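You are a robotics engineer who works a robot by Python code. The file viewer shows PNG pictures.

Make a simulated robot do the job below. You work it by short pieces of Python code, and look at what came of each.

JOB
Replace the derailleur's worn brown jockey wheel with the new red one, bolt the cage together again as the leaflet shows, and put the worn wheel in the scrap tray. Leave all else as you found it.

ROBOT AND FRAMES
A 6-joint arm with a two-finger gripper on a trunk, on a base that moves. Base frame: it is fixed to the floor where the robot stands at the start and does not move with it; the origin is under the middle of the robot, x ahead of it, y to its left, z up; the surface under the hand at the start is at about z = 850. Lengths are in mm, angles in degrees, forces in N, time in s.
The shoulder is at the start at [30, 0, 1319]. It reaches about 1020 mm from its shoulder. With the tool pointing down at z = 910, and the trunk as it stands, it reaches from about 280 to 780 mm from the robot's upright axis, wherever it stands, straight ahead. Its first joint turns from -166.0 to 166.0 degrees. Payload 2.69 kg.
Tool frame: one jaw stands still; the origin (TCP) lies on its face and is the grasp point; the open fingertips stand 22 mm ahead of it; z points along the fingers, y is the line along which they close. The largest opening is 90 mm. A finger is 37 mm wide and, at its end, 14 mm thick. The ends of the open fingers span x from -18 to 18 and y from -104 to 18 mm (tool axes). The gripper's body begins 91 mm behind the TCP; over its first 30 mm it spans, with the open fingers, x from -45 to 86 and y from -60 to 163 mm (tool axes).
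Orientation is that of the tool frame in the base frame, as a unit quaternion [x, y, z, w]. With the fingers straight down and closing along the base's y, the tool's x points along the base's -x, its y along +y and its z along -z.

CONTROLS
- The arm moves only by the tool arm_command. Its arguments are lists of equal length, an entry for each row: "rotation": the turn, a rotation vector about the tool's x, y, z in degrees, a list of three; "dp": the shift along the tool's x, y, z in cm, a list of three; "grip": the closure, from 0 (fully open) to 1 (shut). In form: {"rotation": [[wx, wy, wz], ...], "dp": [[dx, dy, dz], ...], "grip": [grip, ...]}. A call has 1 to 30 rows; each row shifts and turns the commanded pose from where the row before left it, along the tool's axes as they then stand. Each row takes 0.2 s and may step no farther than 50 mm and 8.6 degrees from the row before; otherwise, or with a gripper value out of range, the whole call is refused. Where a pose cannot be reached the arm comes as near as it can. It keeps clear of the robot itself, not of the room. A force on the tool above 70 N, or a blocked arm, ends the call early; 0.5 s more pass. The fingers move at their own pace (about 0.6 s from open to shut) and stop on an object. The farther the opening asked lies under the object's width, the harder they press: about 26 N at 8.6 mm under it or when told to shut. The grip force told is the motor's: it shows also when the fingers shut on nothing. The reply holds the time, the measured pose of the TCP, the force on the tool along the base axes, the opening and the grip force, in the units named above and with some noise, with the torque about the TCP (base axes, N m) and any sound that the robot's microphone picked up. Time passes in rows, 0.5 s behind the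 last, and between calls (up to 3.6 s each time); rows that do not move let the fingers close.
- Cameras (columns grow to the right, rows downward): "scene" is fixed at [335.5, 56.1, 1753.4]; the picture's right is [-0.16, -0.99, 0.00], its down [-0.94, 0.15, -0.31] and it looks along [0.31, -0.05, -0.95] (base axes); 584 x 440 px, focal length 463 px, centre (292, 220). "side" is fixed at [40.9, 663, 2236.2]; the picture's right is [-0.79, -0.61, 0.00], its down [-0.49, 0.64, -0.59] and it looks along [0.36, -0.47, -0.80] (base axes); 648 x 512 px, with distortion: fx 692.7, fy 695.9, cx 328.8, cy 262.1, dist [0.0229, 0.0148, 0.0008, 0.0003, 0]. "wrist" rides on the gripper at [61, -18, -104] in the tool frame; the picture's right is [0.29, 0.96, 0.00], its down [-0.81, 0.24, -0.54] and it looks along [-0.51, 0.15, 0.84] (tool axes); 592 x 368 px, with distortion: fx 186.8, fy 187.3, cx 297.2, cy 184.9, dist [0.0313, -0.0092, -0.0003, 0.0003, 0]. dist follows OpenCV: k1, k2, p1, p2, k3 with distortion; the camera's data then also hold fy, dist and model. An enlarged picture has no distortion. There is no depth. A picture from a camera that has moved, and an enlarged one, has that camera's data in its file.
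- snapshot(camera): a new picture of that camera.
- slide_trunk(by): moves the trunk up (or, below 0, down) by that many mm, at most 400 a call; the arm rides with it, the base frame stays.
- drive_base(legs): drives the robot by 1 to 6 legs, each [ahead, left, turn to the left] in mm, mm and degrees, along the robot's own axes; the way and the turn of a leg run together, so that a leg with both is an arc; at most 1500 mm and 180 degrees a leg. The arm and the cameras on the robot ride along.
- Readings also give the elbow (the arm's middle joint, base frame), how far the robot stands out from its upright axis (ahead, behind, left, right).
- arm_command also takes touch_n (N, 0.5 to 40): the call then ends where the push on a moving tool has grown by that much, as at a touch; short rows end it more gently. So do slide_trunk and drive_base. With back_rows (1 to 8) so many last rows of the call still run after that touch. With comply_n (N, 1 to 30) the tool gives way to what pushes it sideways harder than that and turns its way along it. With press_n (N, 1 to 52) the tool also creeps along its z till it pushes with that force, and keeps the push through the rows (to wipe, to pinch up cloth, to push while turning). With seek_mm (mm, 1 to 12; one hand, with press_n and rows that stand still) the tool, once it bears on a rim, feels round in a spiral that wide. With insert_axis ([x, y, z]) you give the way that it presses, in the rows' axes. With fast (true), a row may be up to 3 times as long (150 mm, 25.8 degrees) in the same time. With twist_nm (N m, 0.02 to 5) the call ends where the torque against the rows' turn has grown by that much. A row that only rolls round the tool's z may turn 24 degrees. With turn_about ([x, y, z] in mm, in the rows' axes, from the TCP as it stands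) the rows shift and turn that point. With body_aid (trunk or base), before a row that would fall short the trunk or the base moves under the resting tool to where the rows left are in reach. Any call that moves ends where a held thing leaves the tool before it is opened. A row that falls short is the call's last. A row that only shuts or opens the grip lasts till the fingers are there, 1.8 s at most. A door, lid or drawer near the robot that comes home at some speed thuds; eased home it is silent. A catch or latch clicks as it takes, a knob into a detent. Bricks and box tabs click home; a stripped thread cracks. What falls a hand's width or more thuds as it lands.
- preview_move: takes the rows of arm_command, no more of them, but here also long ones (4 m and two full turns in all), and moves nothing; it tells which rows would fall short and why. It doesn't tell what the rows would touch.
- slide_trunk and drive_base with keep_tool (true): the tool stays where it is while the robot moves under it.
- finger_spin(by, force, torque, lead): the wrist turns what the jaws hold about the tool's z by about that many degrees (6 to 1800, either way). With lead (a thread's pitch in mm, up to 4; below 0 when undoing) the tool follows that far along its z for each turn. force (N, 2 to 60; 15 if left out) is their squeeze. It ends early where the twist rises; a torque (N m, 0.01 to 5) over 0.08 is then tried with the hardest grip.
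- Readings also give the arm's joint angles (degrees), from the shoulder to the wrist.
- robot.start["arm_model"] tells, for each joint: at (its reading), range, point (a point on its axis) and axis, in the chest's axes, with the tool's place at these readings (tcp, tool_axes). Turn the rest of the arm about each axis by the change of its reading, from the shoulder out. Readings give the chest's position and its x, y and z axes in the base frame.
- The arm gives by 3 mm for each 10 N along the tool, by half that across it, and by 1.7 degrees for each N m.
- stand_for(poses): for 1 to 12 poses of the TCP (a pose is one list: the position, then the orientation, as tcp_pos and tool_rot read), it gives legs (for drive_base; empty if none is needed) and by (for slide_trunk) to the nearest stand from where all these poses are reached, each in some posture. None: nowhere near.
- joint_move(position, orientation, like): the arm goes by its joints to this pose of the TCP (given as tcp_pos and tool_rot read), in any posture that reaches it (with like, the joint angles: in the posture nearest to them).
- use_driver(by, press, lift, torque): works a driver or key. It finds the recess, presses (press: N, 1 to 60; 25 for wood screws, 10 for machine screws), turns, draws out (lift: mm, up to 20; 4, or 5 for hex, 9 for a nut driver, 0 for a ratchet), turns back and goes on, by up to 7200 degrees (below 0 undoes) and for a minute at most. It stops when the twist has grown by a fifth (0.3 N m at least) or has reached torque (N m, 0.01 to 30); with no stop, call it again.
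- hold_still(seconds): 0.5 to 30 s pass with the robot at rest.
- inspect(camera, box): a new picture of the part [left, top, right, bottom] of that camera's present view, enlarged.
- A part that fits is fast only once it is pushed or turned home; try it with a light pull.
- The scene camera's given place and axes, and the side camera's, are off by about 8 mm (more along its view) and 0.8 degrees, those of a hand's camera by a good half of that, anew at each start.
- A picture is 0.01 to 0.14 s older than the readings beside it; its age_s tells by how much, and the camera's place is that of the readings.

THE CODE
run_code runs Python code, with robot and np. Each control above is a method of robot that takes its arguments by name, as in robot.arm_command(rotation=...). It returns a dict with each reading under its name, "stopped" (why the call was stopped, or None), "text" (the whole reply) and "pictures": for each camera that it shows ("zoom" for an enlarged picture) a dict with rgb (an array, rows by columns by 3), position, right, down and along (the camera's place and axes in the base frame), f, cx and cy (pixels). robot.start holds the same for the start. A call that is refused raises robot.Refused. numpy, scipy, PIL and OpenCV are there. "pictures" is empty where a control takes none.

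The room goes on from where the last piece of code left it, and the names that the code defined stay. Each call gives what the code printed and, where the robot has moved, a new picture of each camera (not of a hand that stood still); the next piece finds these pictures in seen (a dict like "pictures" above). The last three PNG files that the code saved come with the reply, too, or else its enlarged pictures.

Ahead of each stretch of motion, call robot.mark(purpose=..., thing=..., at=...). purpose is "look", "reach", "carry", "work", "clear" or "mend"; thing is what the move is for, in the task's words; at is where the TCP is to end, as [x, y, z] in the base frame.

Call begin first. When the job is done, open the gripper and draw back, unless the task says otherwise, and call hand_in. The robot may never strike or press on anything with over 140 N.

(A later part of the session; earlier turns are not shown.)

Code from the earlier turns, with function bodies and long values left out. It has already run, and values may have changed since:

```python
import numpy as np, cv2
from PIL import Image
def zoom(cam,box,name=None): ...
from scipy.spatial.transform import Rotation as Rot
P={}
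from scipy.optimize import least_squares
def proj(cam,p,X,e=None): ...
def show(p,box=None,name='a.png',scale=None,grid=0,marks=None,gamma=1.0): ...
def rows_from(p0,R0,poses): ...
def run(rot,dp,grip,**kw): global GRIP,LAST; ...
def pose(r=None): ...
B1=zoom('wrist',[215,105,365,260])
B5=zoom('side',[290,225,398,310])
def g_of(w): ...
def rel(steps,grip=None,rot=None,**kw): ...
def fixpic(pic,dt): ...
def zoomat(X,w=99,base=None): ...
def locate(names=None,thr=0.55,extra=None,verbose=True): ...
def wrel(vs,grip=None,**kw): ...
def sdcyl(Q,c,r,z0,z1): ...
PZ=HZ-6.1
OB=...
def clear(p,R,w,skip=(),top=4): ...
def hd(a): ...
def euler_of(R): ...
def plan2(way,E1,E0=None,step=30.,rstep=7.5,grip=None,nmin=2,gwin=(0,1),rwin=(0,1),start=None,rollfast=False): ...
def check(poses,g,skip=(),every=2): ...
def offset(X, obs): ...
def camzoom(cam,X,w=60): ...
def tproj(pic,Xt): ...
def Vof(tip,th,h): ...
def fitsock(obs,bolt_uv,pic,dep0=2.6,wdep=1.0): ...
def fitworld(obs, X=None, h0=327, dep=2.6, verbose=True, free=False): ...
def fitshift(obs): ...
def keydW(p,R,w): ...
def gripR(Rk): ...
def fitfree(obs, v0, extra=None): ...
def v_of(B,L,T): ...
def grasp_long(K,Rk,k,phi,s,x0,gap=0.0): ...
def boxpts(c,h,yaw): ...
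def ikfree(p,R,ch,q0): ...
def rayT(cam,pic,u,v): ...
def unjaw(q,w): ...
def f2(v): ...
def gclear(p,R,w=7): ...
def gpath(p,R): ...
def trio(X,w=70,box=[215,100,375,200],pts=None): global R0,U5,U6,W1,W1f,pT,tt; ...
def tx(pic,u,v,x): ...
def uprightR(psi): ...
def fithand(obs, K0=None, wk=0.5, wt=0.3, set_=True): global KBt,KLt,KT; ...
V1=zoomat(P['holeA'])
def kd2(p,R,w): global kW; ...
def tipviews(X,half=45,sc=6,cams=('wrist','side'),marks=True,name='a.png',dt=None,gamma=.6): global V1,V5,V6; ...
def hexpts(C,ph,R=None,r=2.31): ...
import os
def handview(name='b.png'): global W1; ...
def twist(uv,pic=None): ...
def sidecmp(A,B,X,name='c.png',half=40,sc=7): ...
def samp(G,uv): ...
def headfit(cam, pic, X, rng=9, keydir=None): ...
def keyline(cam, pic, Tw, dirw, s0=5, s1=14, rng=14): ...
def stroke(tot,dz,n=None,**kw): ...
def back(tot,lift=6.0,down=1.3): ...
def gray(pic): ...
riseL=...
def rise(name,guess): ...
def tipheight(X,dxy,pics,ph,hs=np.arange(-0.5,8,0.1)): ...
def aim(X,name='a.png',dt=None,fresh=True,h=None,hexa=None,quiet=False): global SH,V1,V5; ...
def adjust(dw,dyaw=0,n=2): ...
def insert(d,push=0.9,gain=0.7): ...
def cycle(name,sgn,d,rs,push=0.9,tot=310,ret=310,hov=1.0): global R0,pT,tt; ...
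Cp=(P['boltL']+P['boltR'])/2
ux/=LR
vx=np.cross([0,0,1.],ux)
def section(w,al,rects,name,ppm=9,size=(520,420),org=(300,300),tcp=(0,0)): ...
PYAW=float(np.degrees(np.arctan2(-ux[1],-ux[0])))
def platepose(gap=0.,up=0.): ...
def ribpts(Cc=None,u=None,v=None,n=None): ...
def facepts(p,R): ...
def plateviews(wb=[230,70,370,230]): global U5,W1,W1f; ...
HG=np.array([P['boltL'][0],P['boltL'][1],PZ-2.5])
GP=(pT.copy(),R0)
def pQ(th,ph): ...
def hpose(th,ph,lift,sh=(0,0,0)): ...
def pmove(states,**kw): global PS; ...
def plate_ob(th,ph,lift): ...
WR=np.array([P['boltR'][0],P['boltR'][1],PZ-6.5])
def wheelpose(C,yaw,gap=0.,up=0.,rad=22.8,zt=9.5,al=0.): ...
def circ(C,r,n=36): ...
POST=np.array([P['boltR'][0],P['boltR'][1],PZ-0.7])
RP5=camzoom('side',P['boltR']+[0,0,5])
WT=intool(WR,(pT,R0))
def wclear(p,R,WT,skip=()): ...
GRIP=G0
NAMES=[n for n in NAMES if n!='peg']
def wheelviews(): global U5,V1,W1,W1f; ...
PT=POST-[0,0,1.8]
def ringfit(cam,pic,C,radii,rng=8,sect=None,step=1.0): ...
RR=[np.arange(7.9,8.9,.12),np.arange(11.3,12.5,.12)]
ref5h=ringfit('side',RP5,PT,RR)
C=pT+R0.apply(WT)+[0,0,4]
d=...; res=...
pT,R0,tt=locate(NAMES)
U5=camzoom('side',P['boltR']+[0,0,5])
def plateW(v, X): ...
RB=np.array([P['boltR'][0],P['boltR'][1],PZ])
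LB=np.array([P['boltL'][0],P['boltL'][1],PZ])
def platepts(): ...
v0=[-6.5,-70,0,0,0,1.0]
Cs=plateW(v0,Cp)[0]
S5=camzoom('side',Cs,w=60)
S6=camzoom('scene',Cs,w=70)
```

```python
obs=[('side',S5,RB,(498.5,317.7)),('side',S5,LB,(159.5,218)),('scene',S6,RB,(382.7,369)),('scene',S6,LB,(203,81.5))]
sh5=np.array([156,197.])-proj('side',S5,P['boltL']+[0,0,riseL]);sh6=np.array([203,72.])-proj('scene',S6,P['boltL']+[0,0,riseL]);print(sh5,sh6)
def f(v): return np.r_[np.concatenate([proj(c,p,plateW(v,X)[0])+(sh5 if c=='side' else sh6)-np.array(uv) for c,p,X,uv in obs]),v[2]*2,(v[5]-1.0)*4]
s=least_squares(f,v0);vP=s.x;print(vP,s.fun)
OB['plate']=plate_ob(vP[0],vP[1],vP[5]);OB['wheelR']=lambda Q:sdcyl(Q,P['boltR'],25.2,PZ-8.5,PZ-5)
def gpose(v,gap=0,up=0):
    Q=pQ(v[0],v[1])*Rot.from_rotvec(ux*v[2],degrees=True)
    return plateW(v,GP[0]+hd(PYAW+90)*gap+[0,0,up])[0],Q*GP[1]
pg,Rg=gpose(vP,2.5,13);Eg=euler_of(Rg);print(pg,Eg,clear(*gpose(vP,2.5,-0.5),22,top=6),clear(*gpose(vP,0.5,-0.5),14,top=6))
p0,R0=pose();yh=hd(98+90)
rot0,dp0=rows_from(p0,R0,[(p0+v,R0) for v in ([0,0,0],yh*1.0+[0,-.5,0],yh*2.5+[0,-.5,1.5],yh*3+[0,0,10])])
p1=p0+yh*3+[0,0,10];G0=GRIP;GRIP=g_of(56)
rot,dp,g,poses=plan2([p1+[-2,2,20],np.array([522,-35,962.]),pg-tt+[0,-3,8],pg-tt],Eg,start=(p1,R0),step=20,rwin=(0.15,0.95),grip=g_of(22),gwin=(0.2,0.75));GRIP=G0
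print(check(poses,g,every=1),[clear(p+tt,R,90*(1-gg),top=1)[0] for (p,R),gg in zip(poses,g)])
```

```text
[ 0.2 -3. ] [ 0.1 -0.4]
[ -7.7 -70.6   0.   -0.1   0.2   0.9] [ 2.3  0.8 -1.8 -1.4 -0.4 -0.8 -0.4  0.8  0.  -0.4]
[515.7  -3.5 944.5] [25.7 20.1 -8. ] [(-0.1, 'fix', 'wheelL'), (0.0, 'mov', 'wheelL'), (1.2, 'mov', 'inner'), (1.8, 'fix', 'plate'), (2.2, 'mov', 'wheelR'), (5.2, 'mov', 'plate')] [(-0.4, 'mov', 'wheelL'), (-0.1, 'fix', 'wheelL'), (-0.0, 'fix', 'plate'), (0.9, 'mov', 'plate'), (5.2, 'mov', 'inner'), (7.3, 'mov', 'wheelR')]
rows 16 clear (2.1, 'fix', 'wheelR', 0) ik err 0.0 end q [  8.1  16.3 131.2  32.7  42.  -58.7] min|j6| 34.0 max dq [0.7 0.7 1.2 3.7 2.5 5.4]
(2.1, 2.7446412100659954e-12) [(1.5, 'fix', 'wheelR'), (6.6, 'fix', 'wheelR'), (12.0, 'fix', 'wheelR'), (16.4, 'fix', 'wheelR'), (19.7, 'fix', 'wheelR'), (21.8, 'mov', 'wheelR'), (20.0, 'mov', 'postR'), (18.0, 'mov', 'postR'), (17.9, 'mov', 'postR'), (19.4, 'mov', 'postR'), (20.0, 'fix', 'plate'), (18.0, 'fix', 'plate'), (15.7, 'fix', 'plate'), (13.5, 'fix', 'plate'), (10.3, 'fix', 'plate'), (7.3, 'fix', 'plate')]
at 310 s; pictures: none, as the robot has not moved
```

```python
def gpose(v,gap=0,up=0,ax=2.0):
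    Q=pQ(v[0],v[1])*Rot.from_rotvec(ux*v[2],degrees=True)
    return plateW(v,GP[0]+hd(PYAW+90)*gap+[0,0,up]+ux*ax)[0],Q*GP[1]
print(clear(*gpose(vP,2,-0.3),20,top=6))
pg,Rg=gpose(vP,2.5,13);Eg=euler_of(Rg);G0=GRIP;GRIP=g_of(56)
rot,dp,g,poses=plan2([p1+[-2,2,20],np.array([522,-35,962.]),pg-tt+[0,-3,8],pg-tt],Eg,start=(p1,R0),step=20,rwin=(0.15,0.95),grip=g_of(21),gwin=(0.2,0.75));GRIP=G0
robot.mark(purpose='clear',thing='new red jockey wheel',at=[float(v) for v in p1])
r=run(rot0,dp0,[g_of(56)]*4)
if not r['stopped']:
    robot.mark(purpose='reach',thing='outer cage plate',at=[float(v) for v in gpose(vP)[0]])
    r=run(rot,dp,g)
pT,R0,tt=locate(NAMES);print(pT,euler_of(R0),'want',pg,Eg)
W1=zoom('wrist',[230,70,370,230]);W1f=fixpic(W1,tt)
show(W1,[130,0,460,373],'a.png',scale=3,gamma=.7,grid=20,marks=[(proj('wrist',W1f,plateW(vP,platepts())),(0,255,0)),(proj('wrist',W1f,circ(P['boltL']+[0,0,riseL],3.9,12)),(255,0,0))])
```

```text
[(0.9, 'fix', 'wheelL'), (0.9, 'mov', 'wheelL'), (1.5, 'fix', 'plate'), (3.5, 'mov', 'inner'), (3.8, 'mov', 'wheelR'), (3.9, 'mov', 'plate')]
t 311.8 tcp [532.5, -68.6, 929.7] yaw 98.0 lean [-0.01, 0.16] F [0.1, -0.5, -0.1] M [-0.02, 0.0, -0.03] w 55.6 gf 0.1 j7 -102.6 stop: None
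    ["joints allow a turn about the tool's z of: [270.0, -70.0]"]
t 315.8 tcp [513.5, -3.7, 944.5] yaw 25.9 lean [-1.49, 21.2] F [-0.5, -0.4, -0.8] M [-0.01, 0.01, 0.01] w 21.3 gf 0.0 j7 -58.8 stop: None
    ["joints allow a turn about the tool's z of: [230.0, -110.0]"]
fix [-2.   2.  -0.5] [('hldR', 0.64)] [0.1]
[513.1  -3.  943.7] [25.8 20.3 -7.9] want [513.8  -4.2 944.2] [25.7 20.1 -8. ]
at 316 s; pictures: scene, wrist, side, a.png
```

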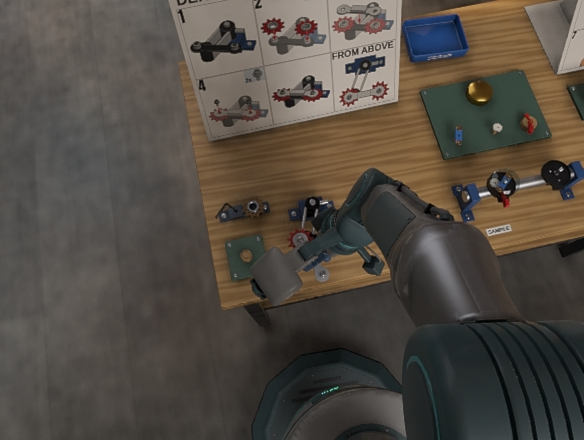

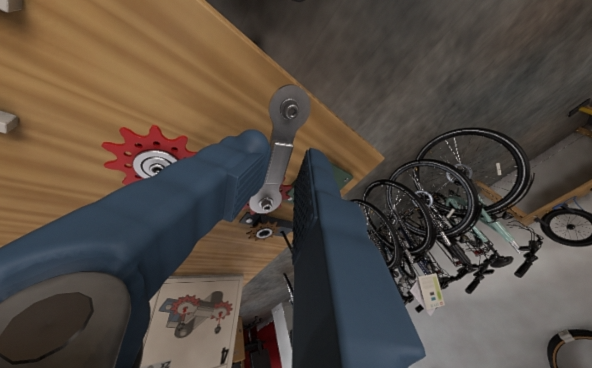

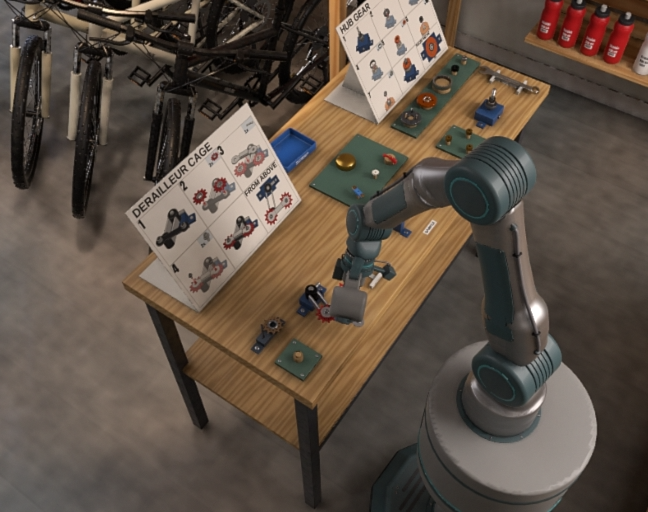

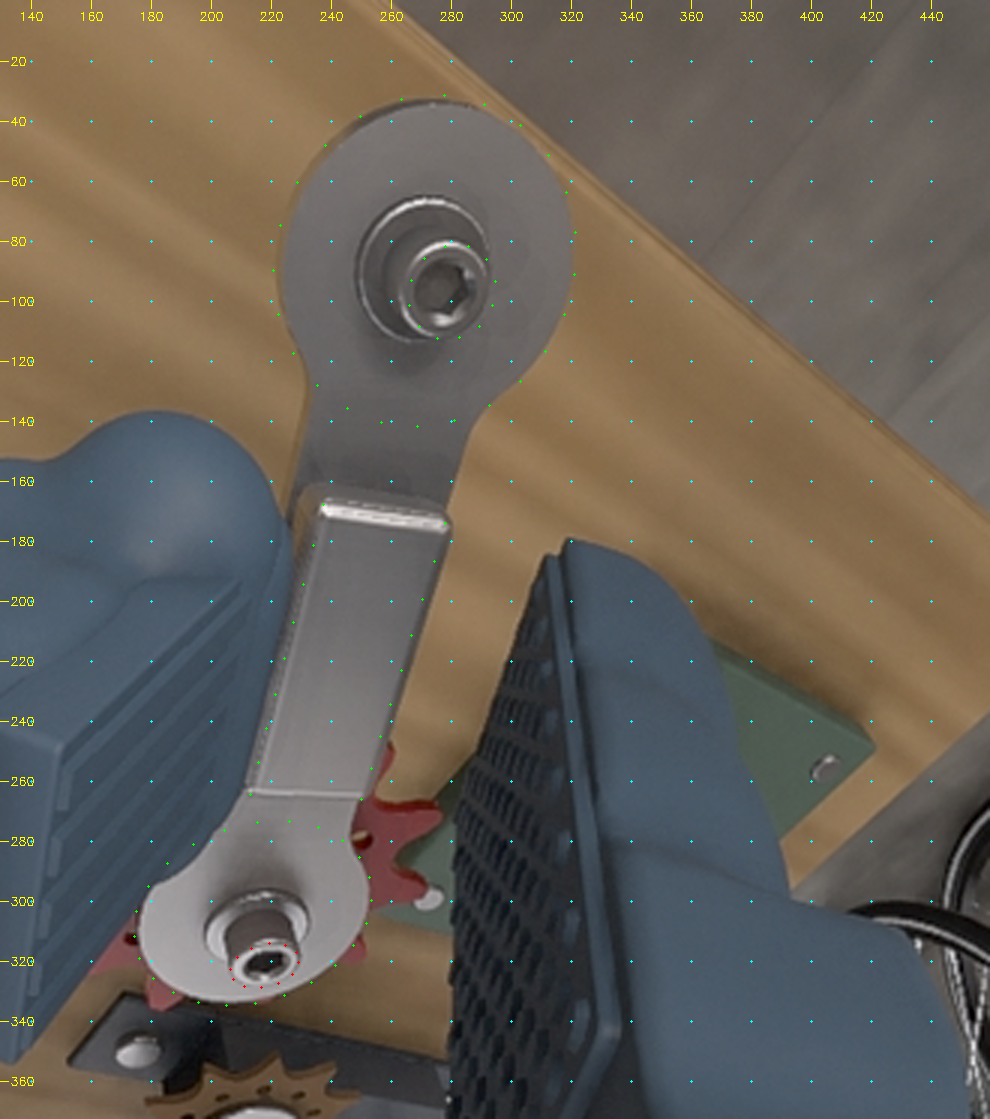

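```python
a=gpose(vP,2.0,5)[0];b=gpose(vP,1.5,1)[0];c=gpose(vP,0.6,-0.3)[0]
r=wrel([(a-pT)*.45,(a-pT)*.55,b-a,c-b],touch_n=4)
pT,R0,tt=locate(NAMES);print(pT,euler_of(R0),'want',c)
W1=zoom('wrist',[230,70,370,230]);W1f=fixpic(W1,tt)
show(W1,[130,0,460,373],'a.png',scale=3,gamma=.7,grid=20,marks=[(proj('wrist',W1f,plateW(vP,platepts())),(0,255,0)),(proj('wrist',W1f,circ(P['boltL']+[0,0,riseL],3.9,12)),(255,0,0))])
```

```text
t 317.0 tcp [516.7, -7.5, 931.8] yaw 25.9 lean [-1.49, 21.2] F [0.0, 1.0, 0.5] M [0.0, -0.01, 0.02] w 21.3 gf 0.1 j7 -60.5 stop: None
    ["joints allow a turn about the tool's z of: [230.0, -110.0]"]
fix [-1.1  1.6  0.2] [('hldR', 0.6)] [0.1]
[515.9  -6.1 932.1] [25.9 20.3 -7.8] want [516.2  -5.3 931.1]
at 317 s; pictures: scene, wrist, side, a.png
```

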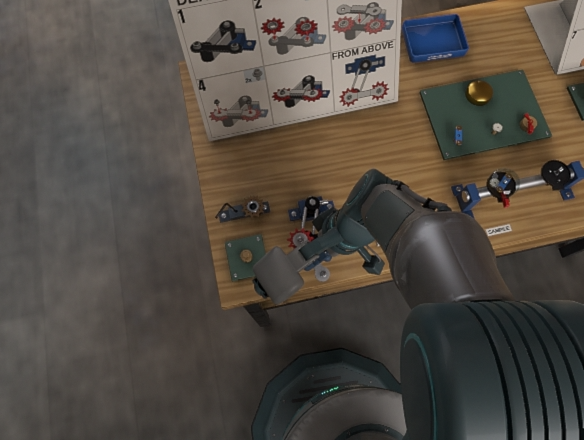

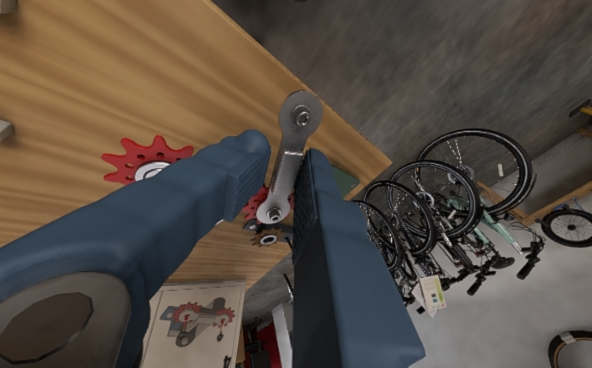

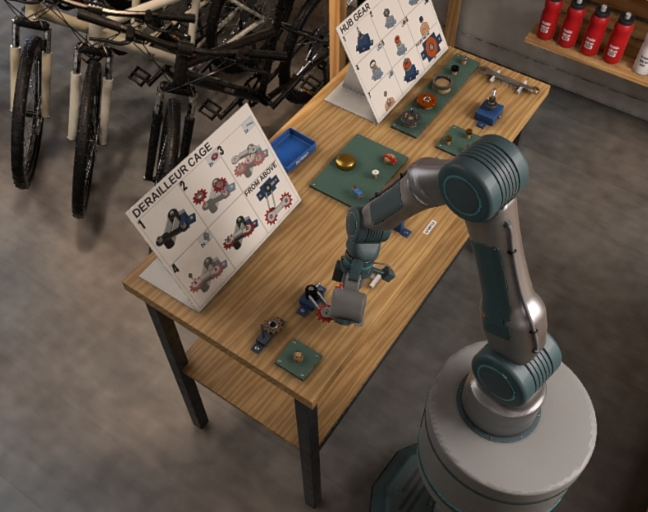

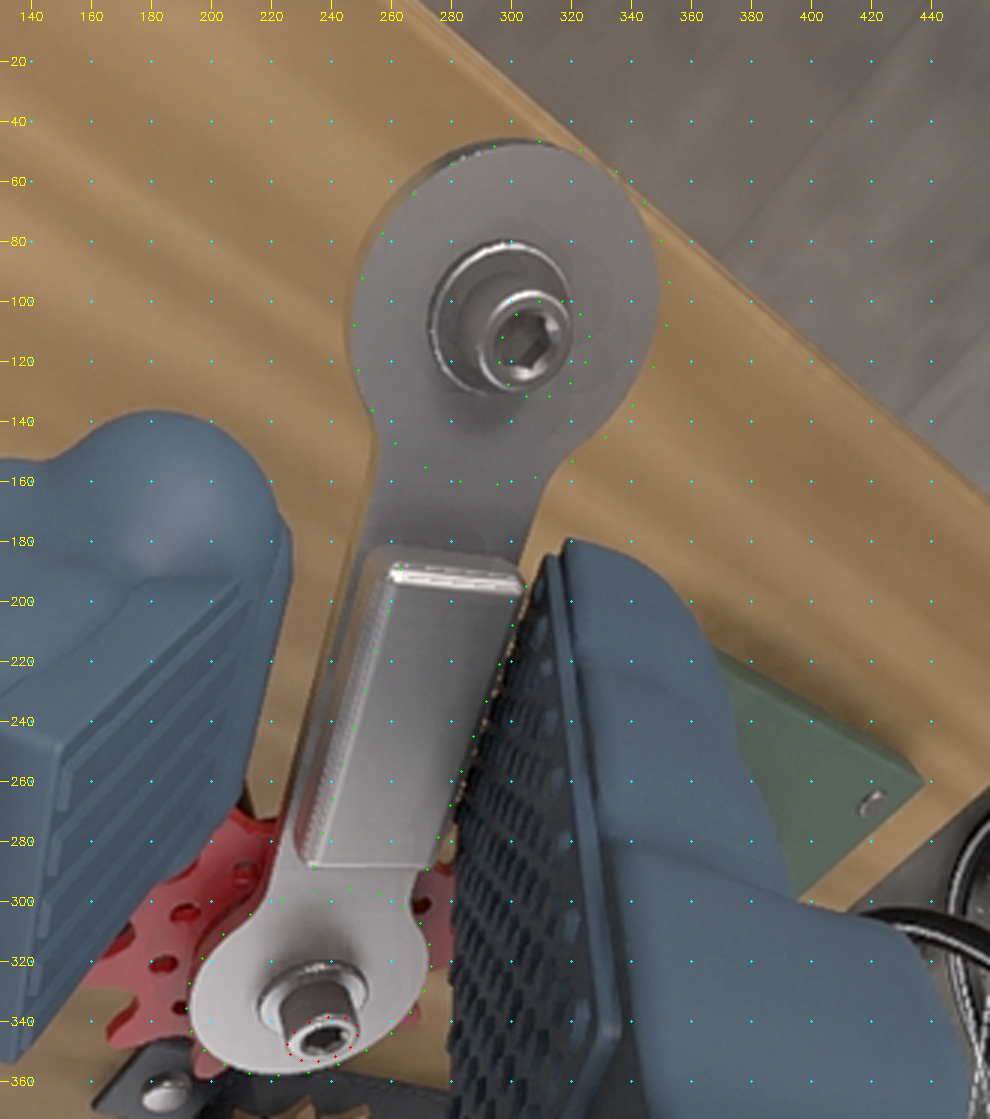

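```python
R_=pose()[1]
r=rel([R_.inv().apply([0,0.1,-0.9])]+[[0,0,0]]*4,grip=[GRIP]+[g_of(9.5)]*4)
pT,R0,tt=locate(NAMES);print(pT,euler_of(R0),'want',gpose(vP,0,-0.3)[0])
W1=zoom('wrist',[230,70,370,230]);W1f=fixpic(W1,tt)
show(W1,[130,0,460,373],'a.png',scale=3,gamma=.7,grid=20,marks=[(proj('wrist',W1f,plateW(vP,platepts())),(0,255,0)),(proj('wrist',W1f,circ(P['boltL']+[0,0,riseL],3.9,12)),(255,0,0))])
```

```text
t 318.2 tcp [515.7, -5.8, 930.9] yaw 25.9 lean [-1.62, 21.28] F [-0.1, -0.6, 1.2] M [0.02, 0.01, 0.01] w 13.7 gf 12.6 j7 -60.6 stop: None
    ['mean force: [-0.04, 0.08, 0.12]', "joints allow a turn about the tool's z of: [230.0, -110.0]"]
fix [-0.2  0.4  0.1] [('hldR', 0.56)] [0.]
[516.   -6.2 930.8] [25.9 20.4 -7.7] want [516.5  -5.9 931.1]
at 318 s; pictures: scene, wrist, side, a.png
```

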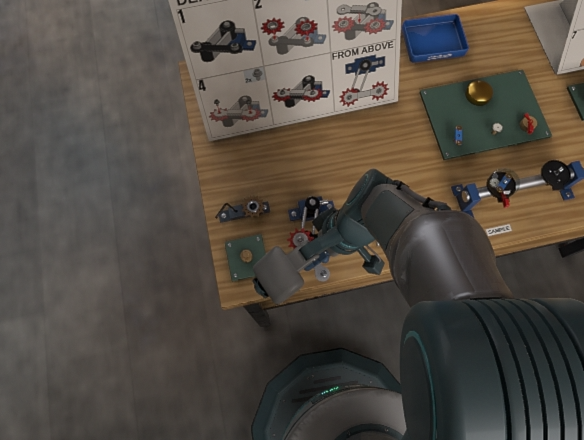

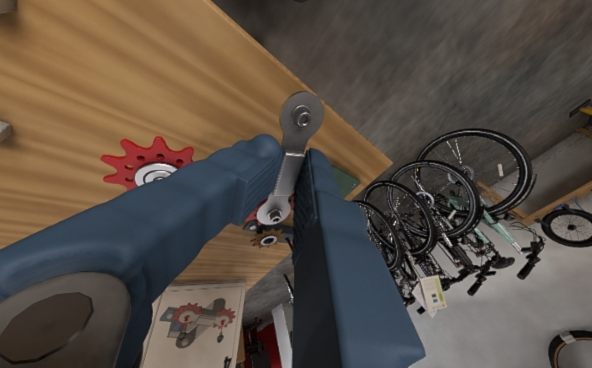

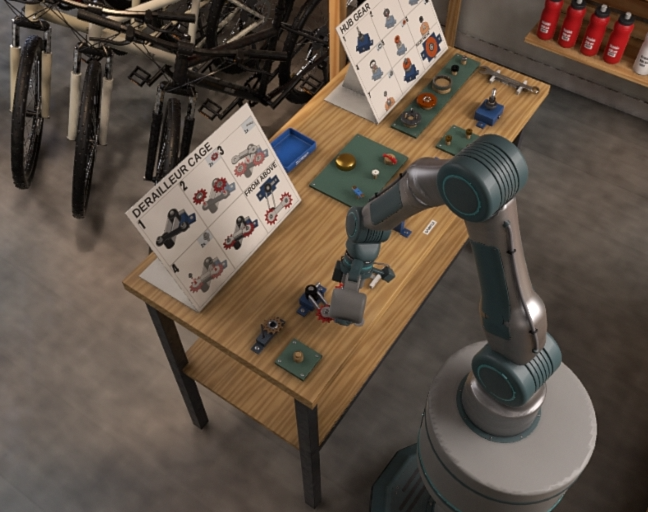

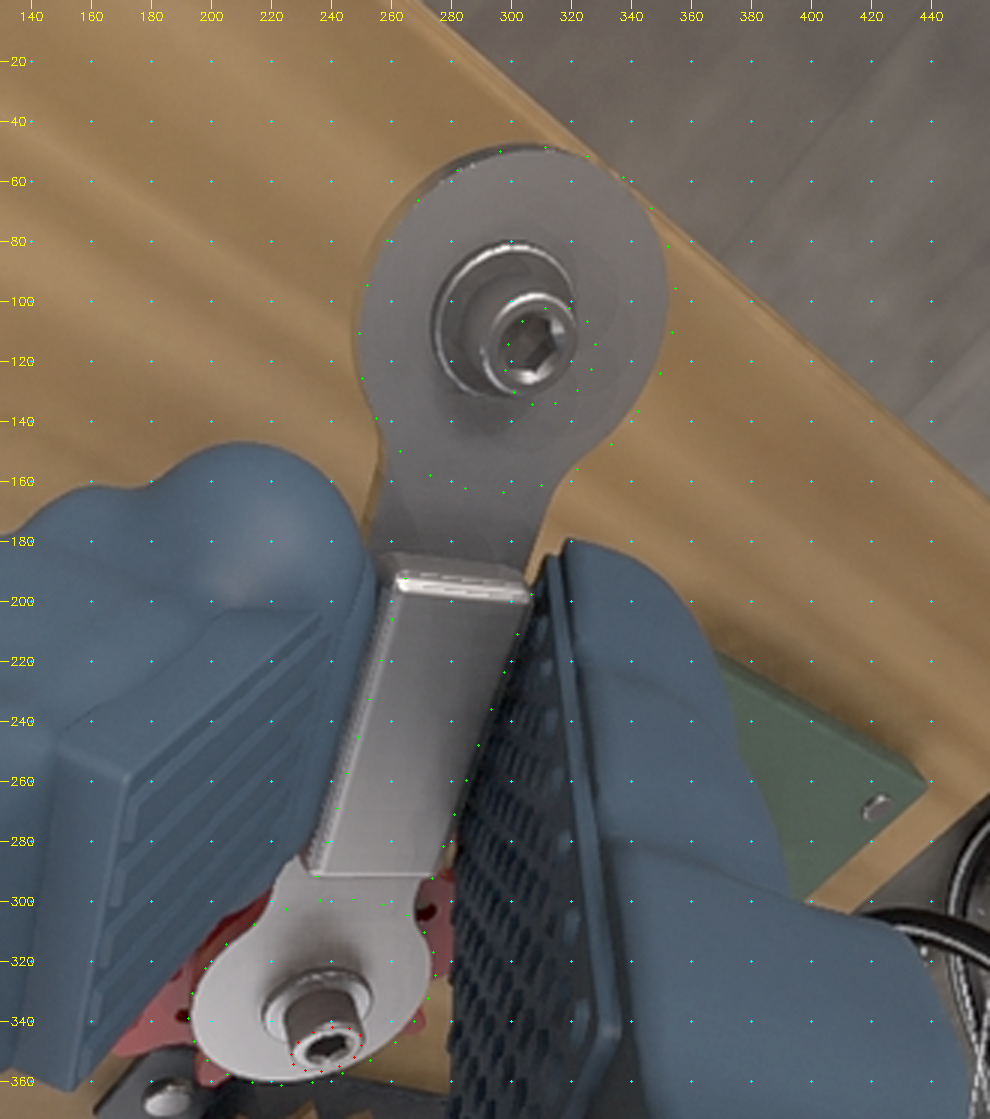

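```python
GP0=GP
Q=pQ(vP[0],vP[1]);GP=(HG+Q.inv().apply(pT-HG-vP[3:6]),Q.inv()*R0);print(GP[0],euler_of(GP[1]))
PS=(vP[0],vP[1],vP[5],(vP[3],vP[4],0));z3=(0,0,0)
sts=[(-5.5,-69.5,0.8,z3),(-2.5,-66,0.7,z3),(0.5,-60,0.7,z3),(3.3,-53,0.75,z3),(5.5,-45.5,0.85,z3),(6.8,-38,0.95,z3),(7,-30,1.0,z3),(7,-22,1.0,z3),(7,-14.5,1.0,z3),(7,-8,1.0,z3),(7,-3.5,1.0,z3),(7,-1.3,1.0,z3)]
print([clear(*hpose(*s),13.7,skip=('plate',),top=1)[0] for s in sts])
robot.mark(purpose='carry',thing='outer cage plate back onto its posts',at=[float(v) for v in hpose(0,0,0)[0]])
r=pmove(sts,touch_n=6)
pT,R0,tt=locate(NAMES);print(pT,euler_of(R0),'want',hpose(*PS)[0])
plateviews()
```

```text
[555.3 -32.  935.3] [93.6 20.6  0.5]
[(0.8, 'fix', 'wheelL'), (1.7, 'fix', 'wheelL'), (2.9, 'fix', 'wheelL'), (3.2, 'mov', 'wheelR'), (3.7, 'mov', 'wheelR'), (4.4, 'mov', 'wheelR'), (4.9, 'mov', 'wheelR'), (5.3, 'mov', 'wheelL'), (5.3, 'mov', 'wheelL'), (5.3, 'mov', 'wheelL'), (5.3, 'mov', 'wheelL'), (5.3, 'mov', 'wheelL')]
t 321.4 tcp [553.7, -29.8, 940.5] yaw 89.7 lean [-19.51, -7.83] F [-0.4, -0.4, 0.1] M [0.05, 0.04, -0.02] w 13.7 gf 12.7 j7 -81.5 stop: None
    ['mean force: [-0.53, 0.67, 0.32]', "joints allow a turn about the tool's z of: [250.0, -90.0]"]
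fix [-1.7 -0.3 -1.2] [('blueR', 0.64), ('pivot', 0.73), ('g2', 0.76), ('g1', 0.69), ('g3', 0.86)] [2.  1.  1.7 1.3 2.2]
[554.3 -29.7 940.7] [89.7 20.1  8. ] want [554.3 -29.4 941. ]
at 321 s; pictures: scene, wrist, side, a.png, b.png
```

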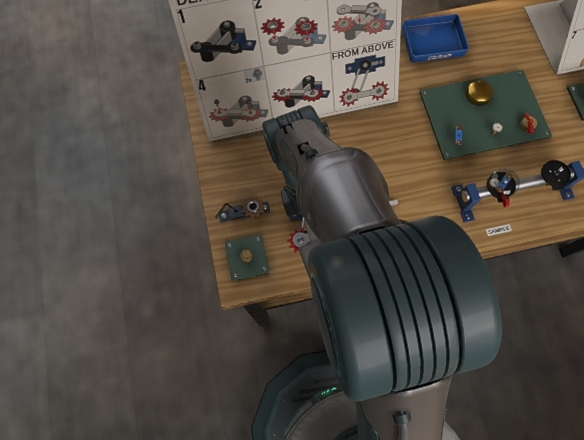

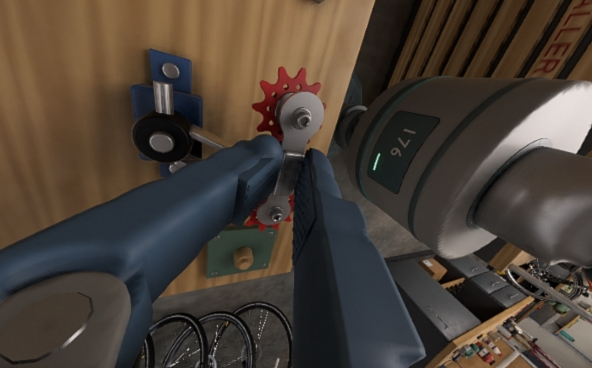

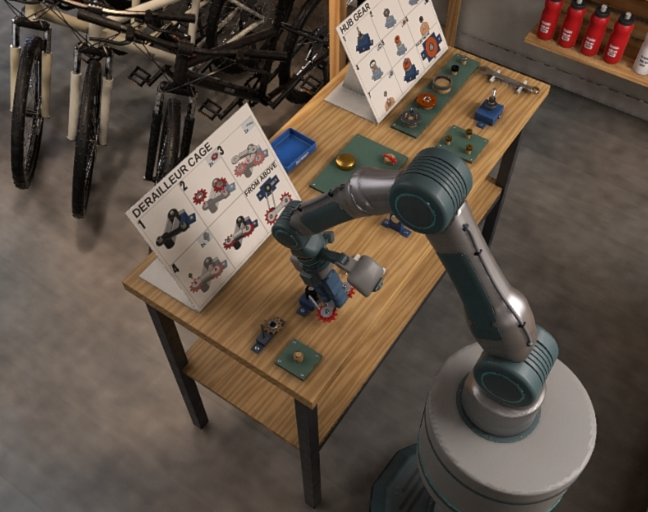

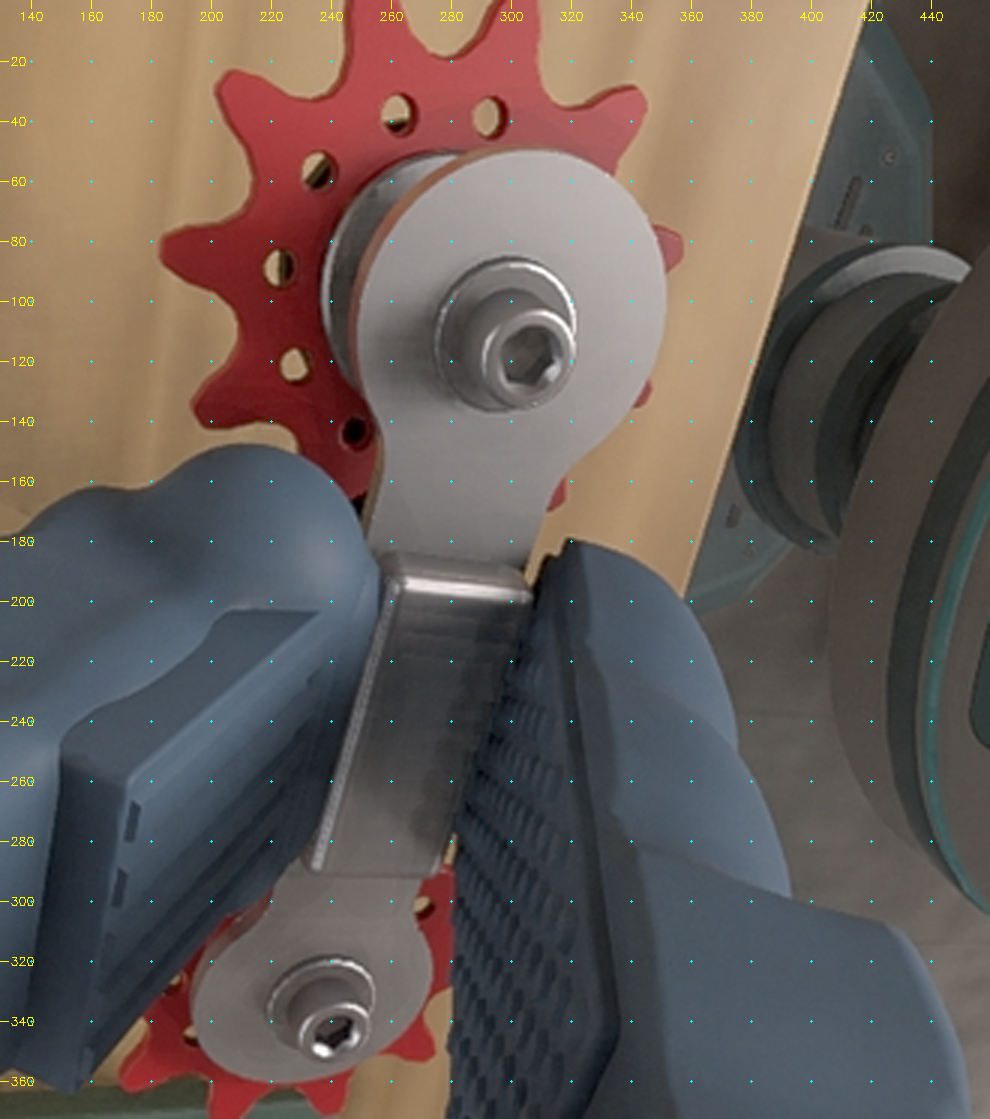

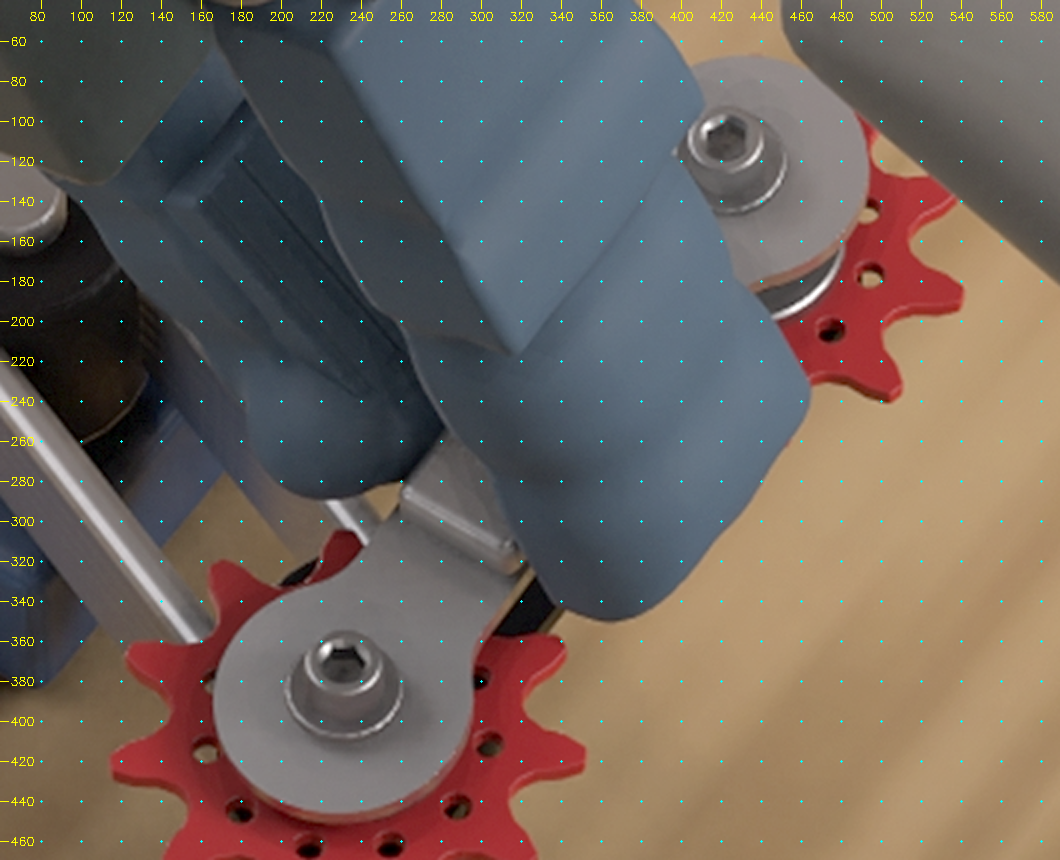

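```python
def circ3(C,n,r,k=24):
    n=n/np.linalg.norm(n);a=np.cross(n,[0,1.,0]);a/=np.linalg.norm(a);b=np.cross(n,a)
    return np.array([C+r*(np.cos(t)*a+np.sin(t)*b) for t in np.arange(k)*2*np.pi/k])
def boltpts(F,n): return [circ3(F+n*6.1,n,4.0),circ3(F+n*6.1,n,2.7),circ3(F+n*1.0,n,6.1)]
def snapR(X,n=2):
    global B1,B5
    B1=fixpic(zoomat(X),tt);pics=[camzoom('side',P['boltR']+[0,0,5]) for _ in range(n)]
    B5=dict(pics[0]);B5['rgb']=np.mean([q['rgb'] for q in pics],0).astype(np.uint8)
def showR(F,n,sh1=(0,0),sh5=(0,0),extra=None):
    ims=[]
    for cam,pic,sh in (('wrist',B1,sh1),('side',B5,sh5)):
        u,v=np.round(proj(cam,pic,F+n*2)).astype(int);hf=120 if cam=='wrist' else 72
        mk=[(proj(cam,pic,np.vstack(boltpts(F,n)))+sh,(0,255,0)),(proj(cam,pic,circ(PT,12,48))+sh,(0,255,255))]
        if extra is not None: mk.append((proj(cam,pic,extra)+sh,(255,255,0)))
        show(pic,[u-hf,v-hf,u+hf,v+hf],'tmp.png',scale=3 if cam=='wrist' else 5,grid=20,gamma=.6,marks=mk)
        im=np.array(Image.open('tmp.png'));pad=np.zeros((720,720,3),np.uint8);pad[:im.shape[0],:im.shape[1]]=im;ims.append(pad)
    os.remove('tmp.png');Image.fromarray(np.hstack(ims)).save('a.png')
vv=[7,-1.3,0,0,0,1.0];F0=plateW(vv,RB)[0];n0=pQ(7,-1.3).apply([0,0,1.])
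snapR(F0);showR(F0+[1.3,0,0],n0,extra=circ3(F0,n0,14,36))
```

```text
at 321 s; pictures: a.png
```

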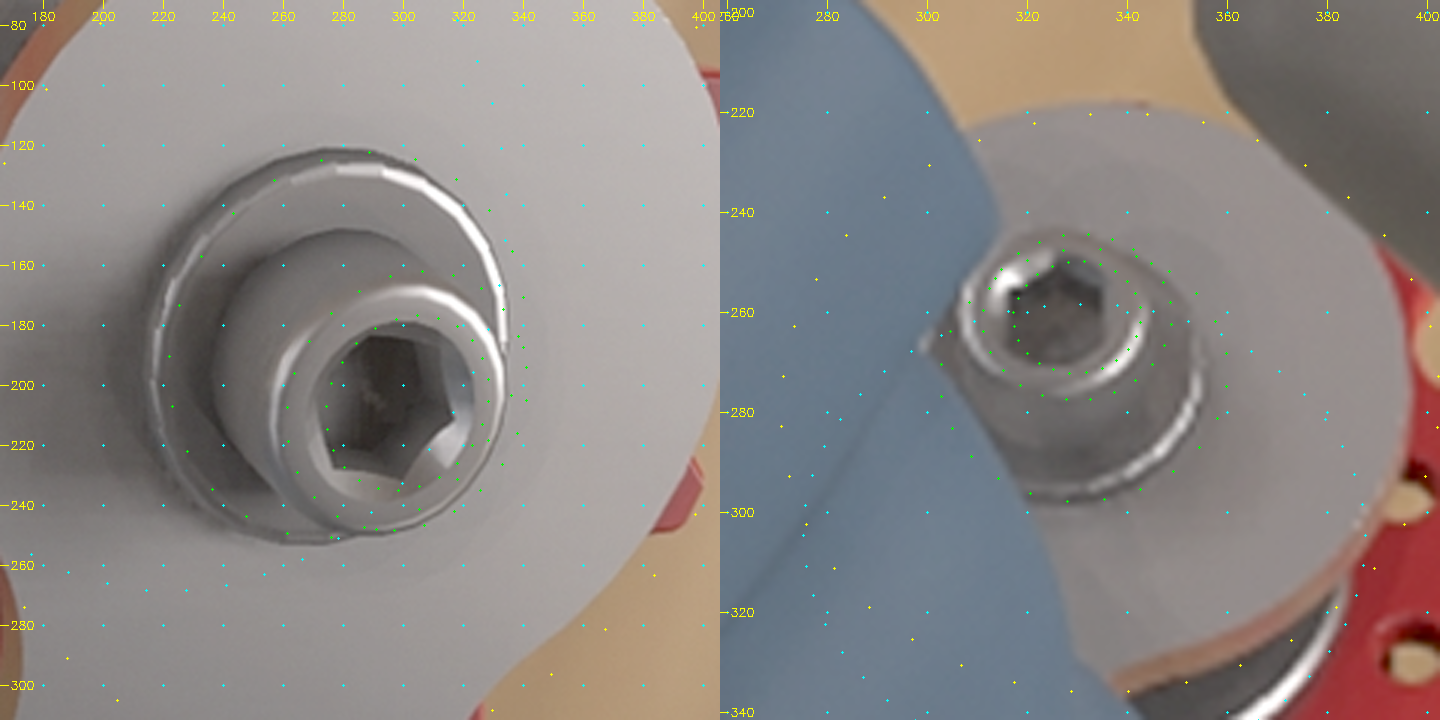

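```python
W1=zoom('wrist',[245,60,345,150]);W1f=fixpic(W1,tt)
show(W1,[60,0,500,373],'a.png',scale=3,gamma=.6,grid=20,marks=[(proj('wrist',W1f,circ(PT,12,48)),(0,255,255)),(proj('wrist',W1f,circ(WR+[0,0,1.3],25.2,72)),(0,255,0))])
show(B5,[250,190,470,420],'b.png',scale=4,gamma=.6,grid=20,marks=[(proj('side',B5,circ(PT,12,48)),(0,255,255)),(proj('side',B5,circ(WR+[0,0,1.3],25.2,72)),(0,255,0))])
```

```text
at 321 s; pictures: a.png, b.png
```

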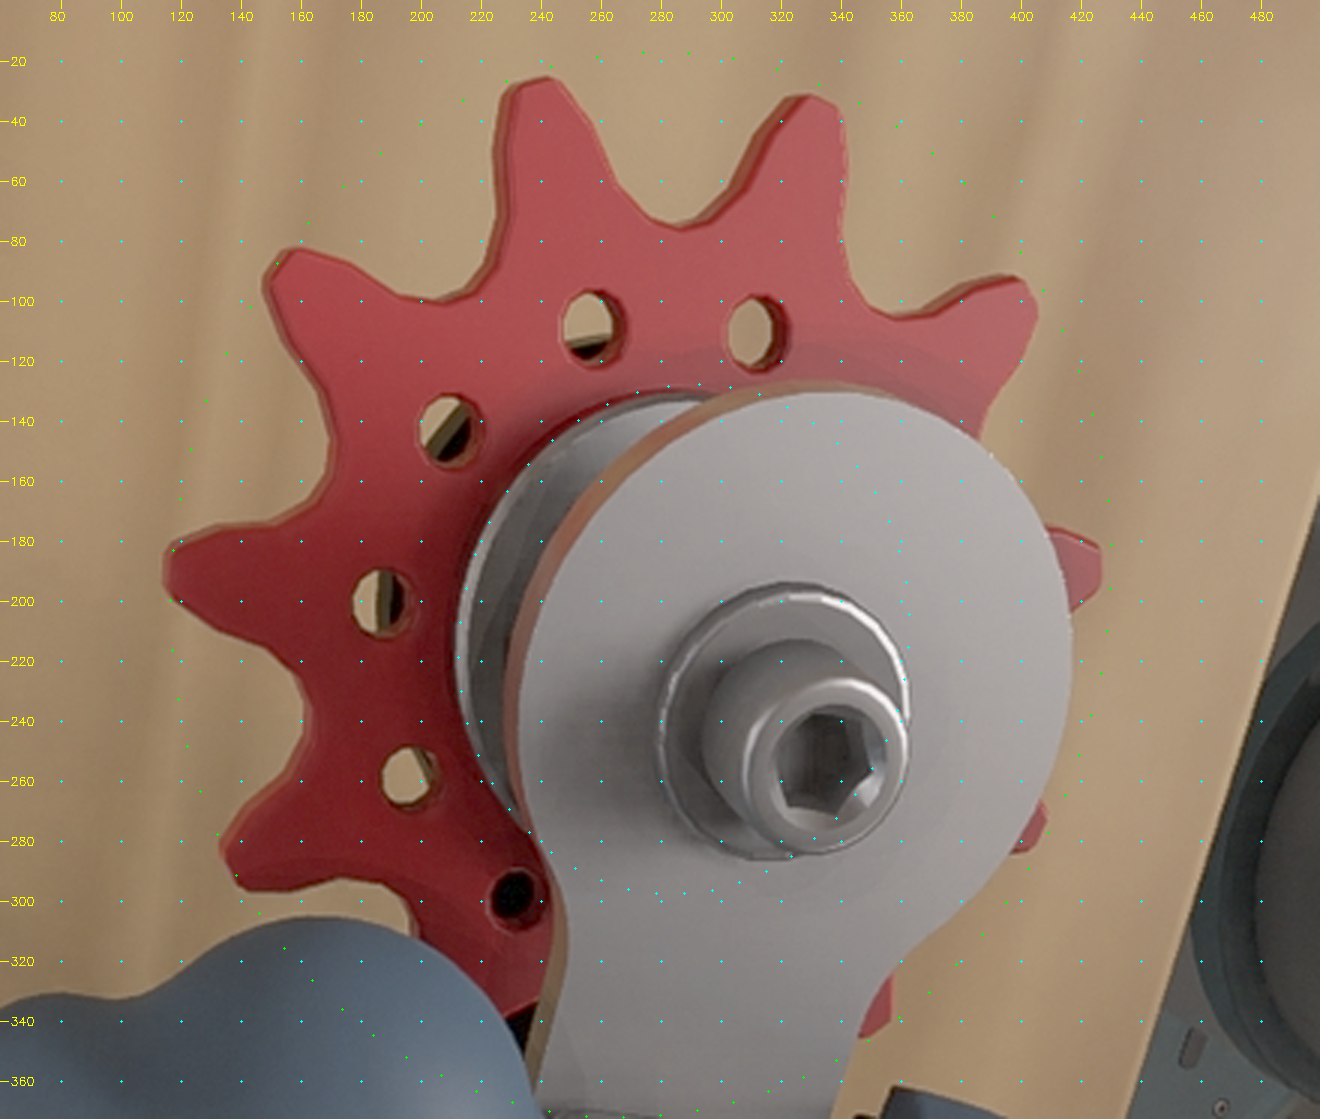

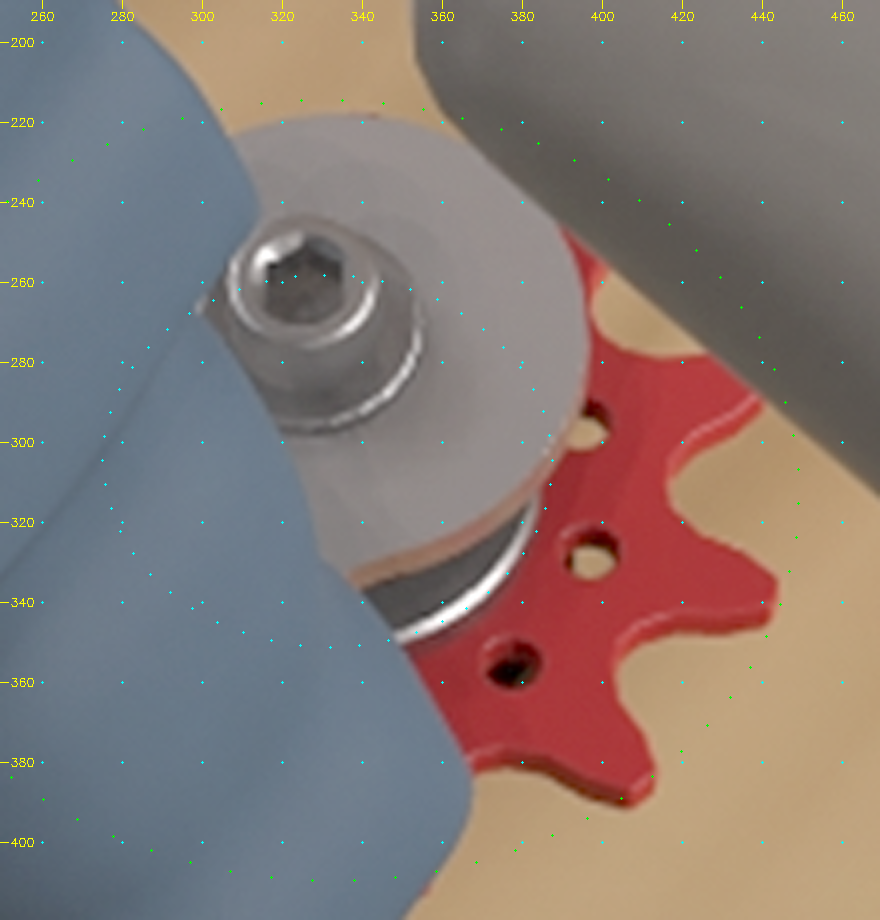

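```python
def ctr(cam,pic,pts):
    q=proj(cam,pic,pts);return (q.min(0)+q.max(0))/2
def fitbolt(o1,o5,sh1,sh5=(-0.1,0),F=None,n=None):
    def mk(v):
        nn=n+np.array([v[3],v[4],0]);return F+v[:3],nn/np.linalg.norm(nn)
    def f(v):
        Fv,nv=mk(v);h,s_,fl=boltpts(Fv,nv);out=[]
        for cam,pic,o,sh,w in (('wrist',B1,o1,sh1,.6),('side',B5,o5,sh5,1)):
            out+=list(w*(ctr(cam,pic,h)+sh-o[0]))+list(w*(ctr(cam,pic,fl)+sh-o[1]))
        return np.r_[out,v[3:]*8]
    s=least_squares(f,np.zeros(5));Fv,nv=mk(s.x);tip=Fv-nv*8
    print('flange',(Fv-RB).round(2).tolist(),'lean',np.degrees(nv[:2]).round(1).tolist(),'tip vs hole',(tip-POST).round(2).tolist(),s.fun.round(1));return Fv,nv
Fb,nb=fitbolt([np.array([295.5,208.3]),np.array([275.3,189.7])],[np.array([325.5,260.3]),np.array([327.2,272])],np.array([-1.9,1.5]),F=F0+[1.3,0,0],n=n0)
showR(Fb,nb,(-1.9,1.5),(0,0))
```

```text
flange [0.14, 1.09, 10.3] lean [-0.1, 7.0] tip vs hole [0.16, 0.11, 3.06] [-0.9  0.6 -0.7  0.4  1.4 -0.4  1.1 -0.5  0.   0. ]
at 321 s; pictures: a.png
```

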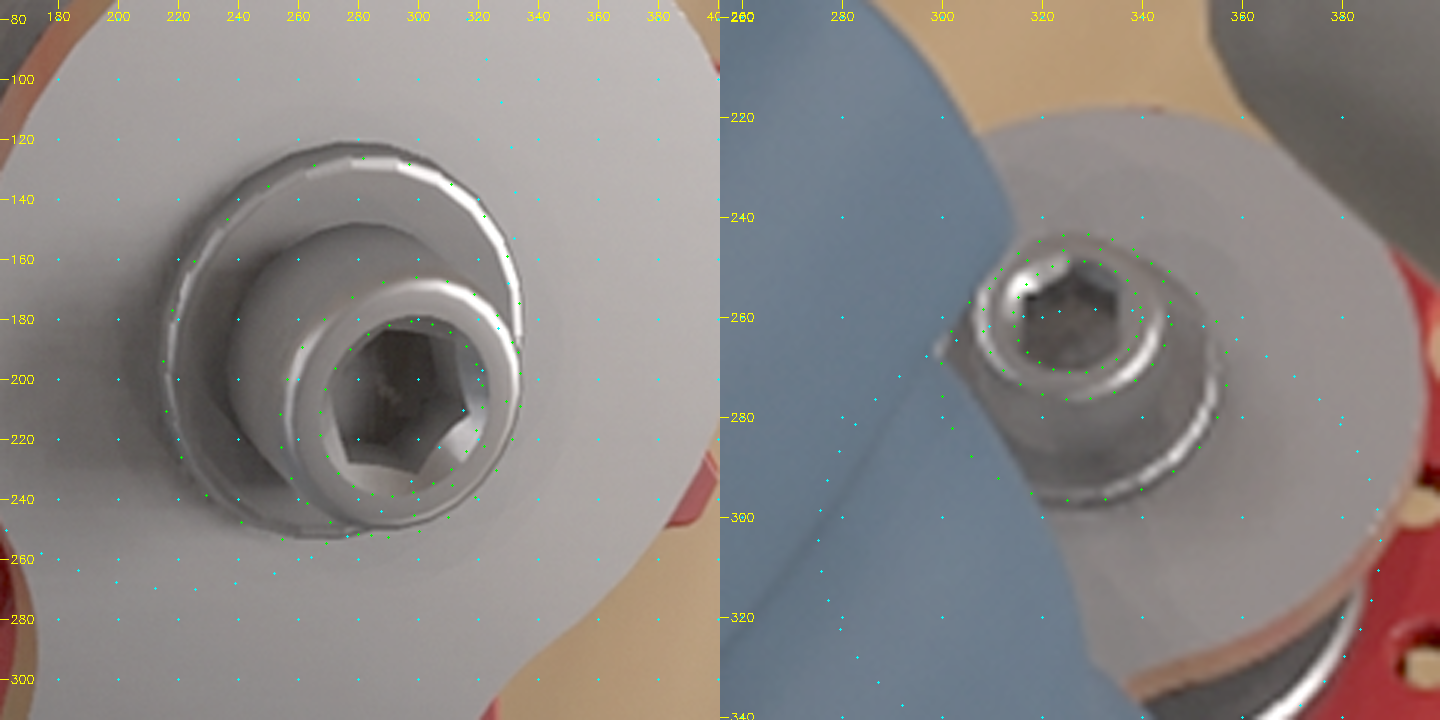

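```python
r=pmove([(6,-1.4,0.9,z3),(5,-1.45,0.8,z3),(4.1,-1.45,0.7,z3),(3.3,-1.45,0.6,z3)],touch_n=6)
pT,R0,tt=locate(NAMES);print(pT,euler_of(R0),'want',hpose(*PS)[0])
vv=[3.3,-1.45,0,0,0,0.6];F0=plateW(vv,RB)[0];n0=pQ(3.3,-1.3).apply([0,0,1.])
snapR(F0);Fg=np.array([RB[0],RB[1]+.45,F0[2]]);showR(Fg,n0,extra=circ3(F0,n0,14,36))
```

```text
t 322.8 tcp [553.1, -30.4, 937.2] yaw 90.7 lean [-19.65, -4.15] F [-0.5, 0.7, 0.7] M [0.06, 0.01, 0.02] w 13.7 gf 12.3 j7 -86.0 stop: None
    ['mean force: [-0.47, -0.3, 0.76]', "joints allow a turn about the tool's z of: [250.0, -80.0]"]
fix [-0.6 -0.3 -0.3] [('blueR', 0.72), ('pivot', 0.8), ('g1', 0.76), ('g3', 0.78)] [1.4 0.6 1.5 1.9]
[554.2 -30.5 937.7] [90.7 20.3  4. ] want [554.3 -30.9 938.2]
at 323 s; pictures: scene, wrist, side, a.png
```

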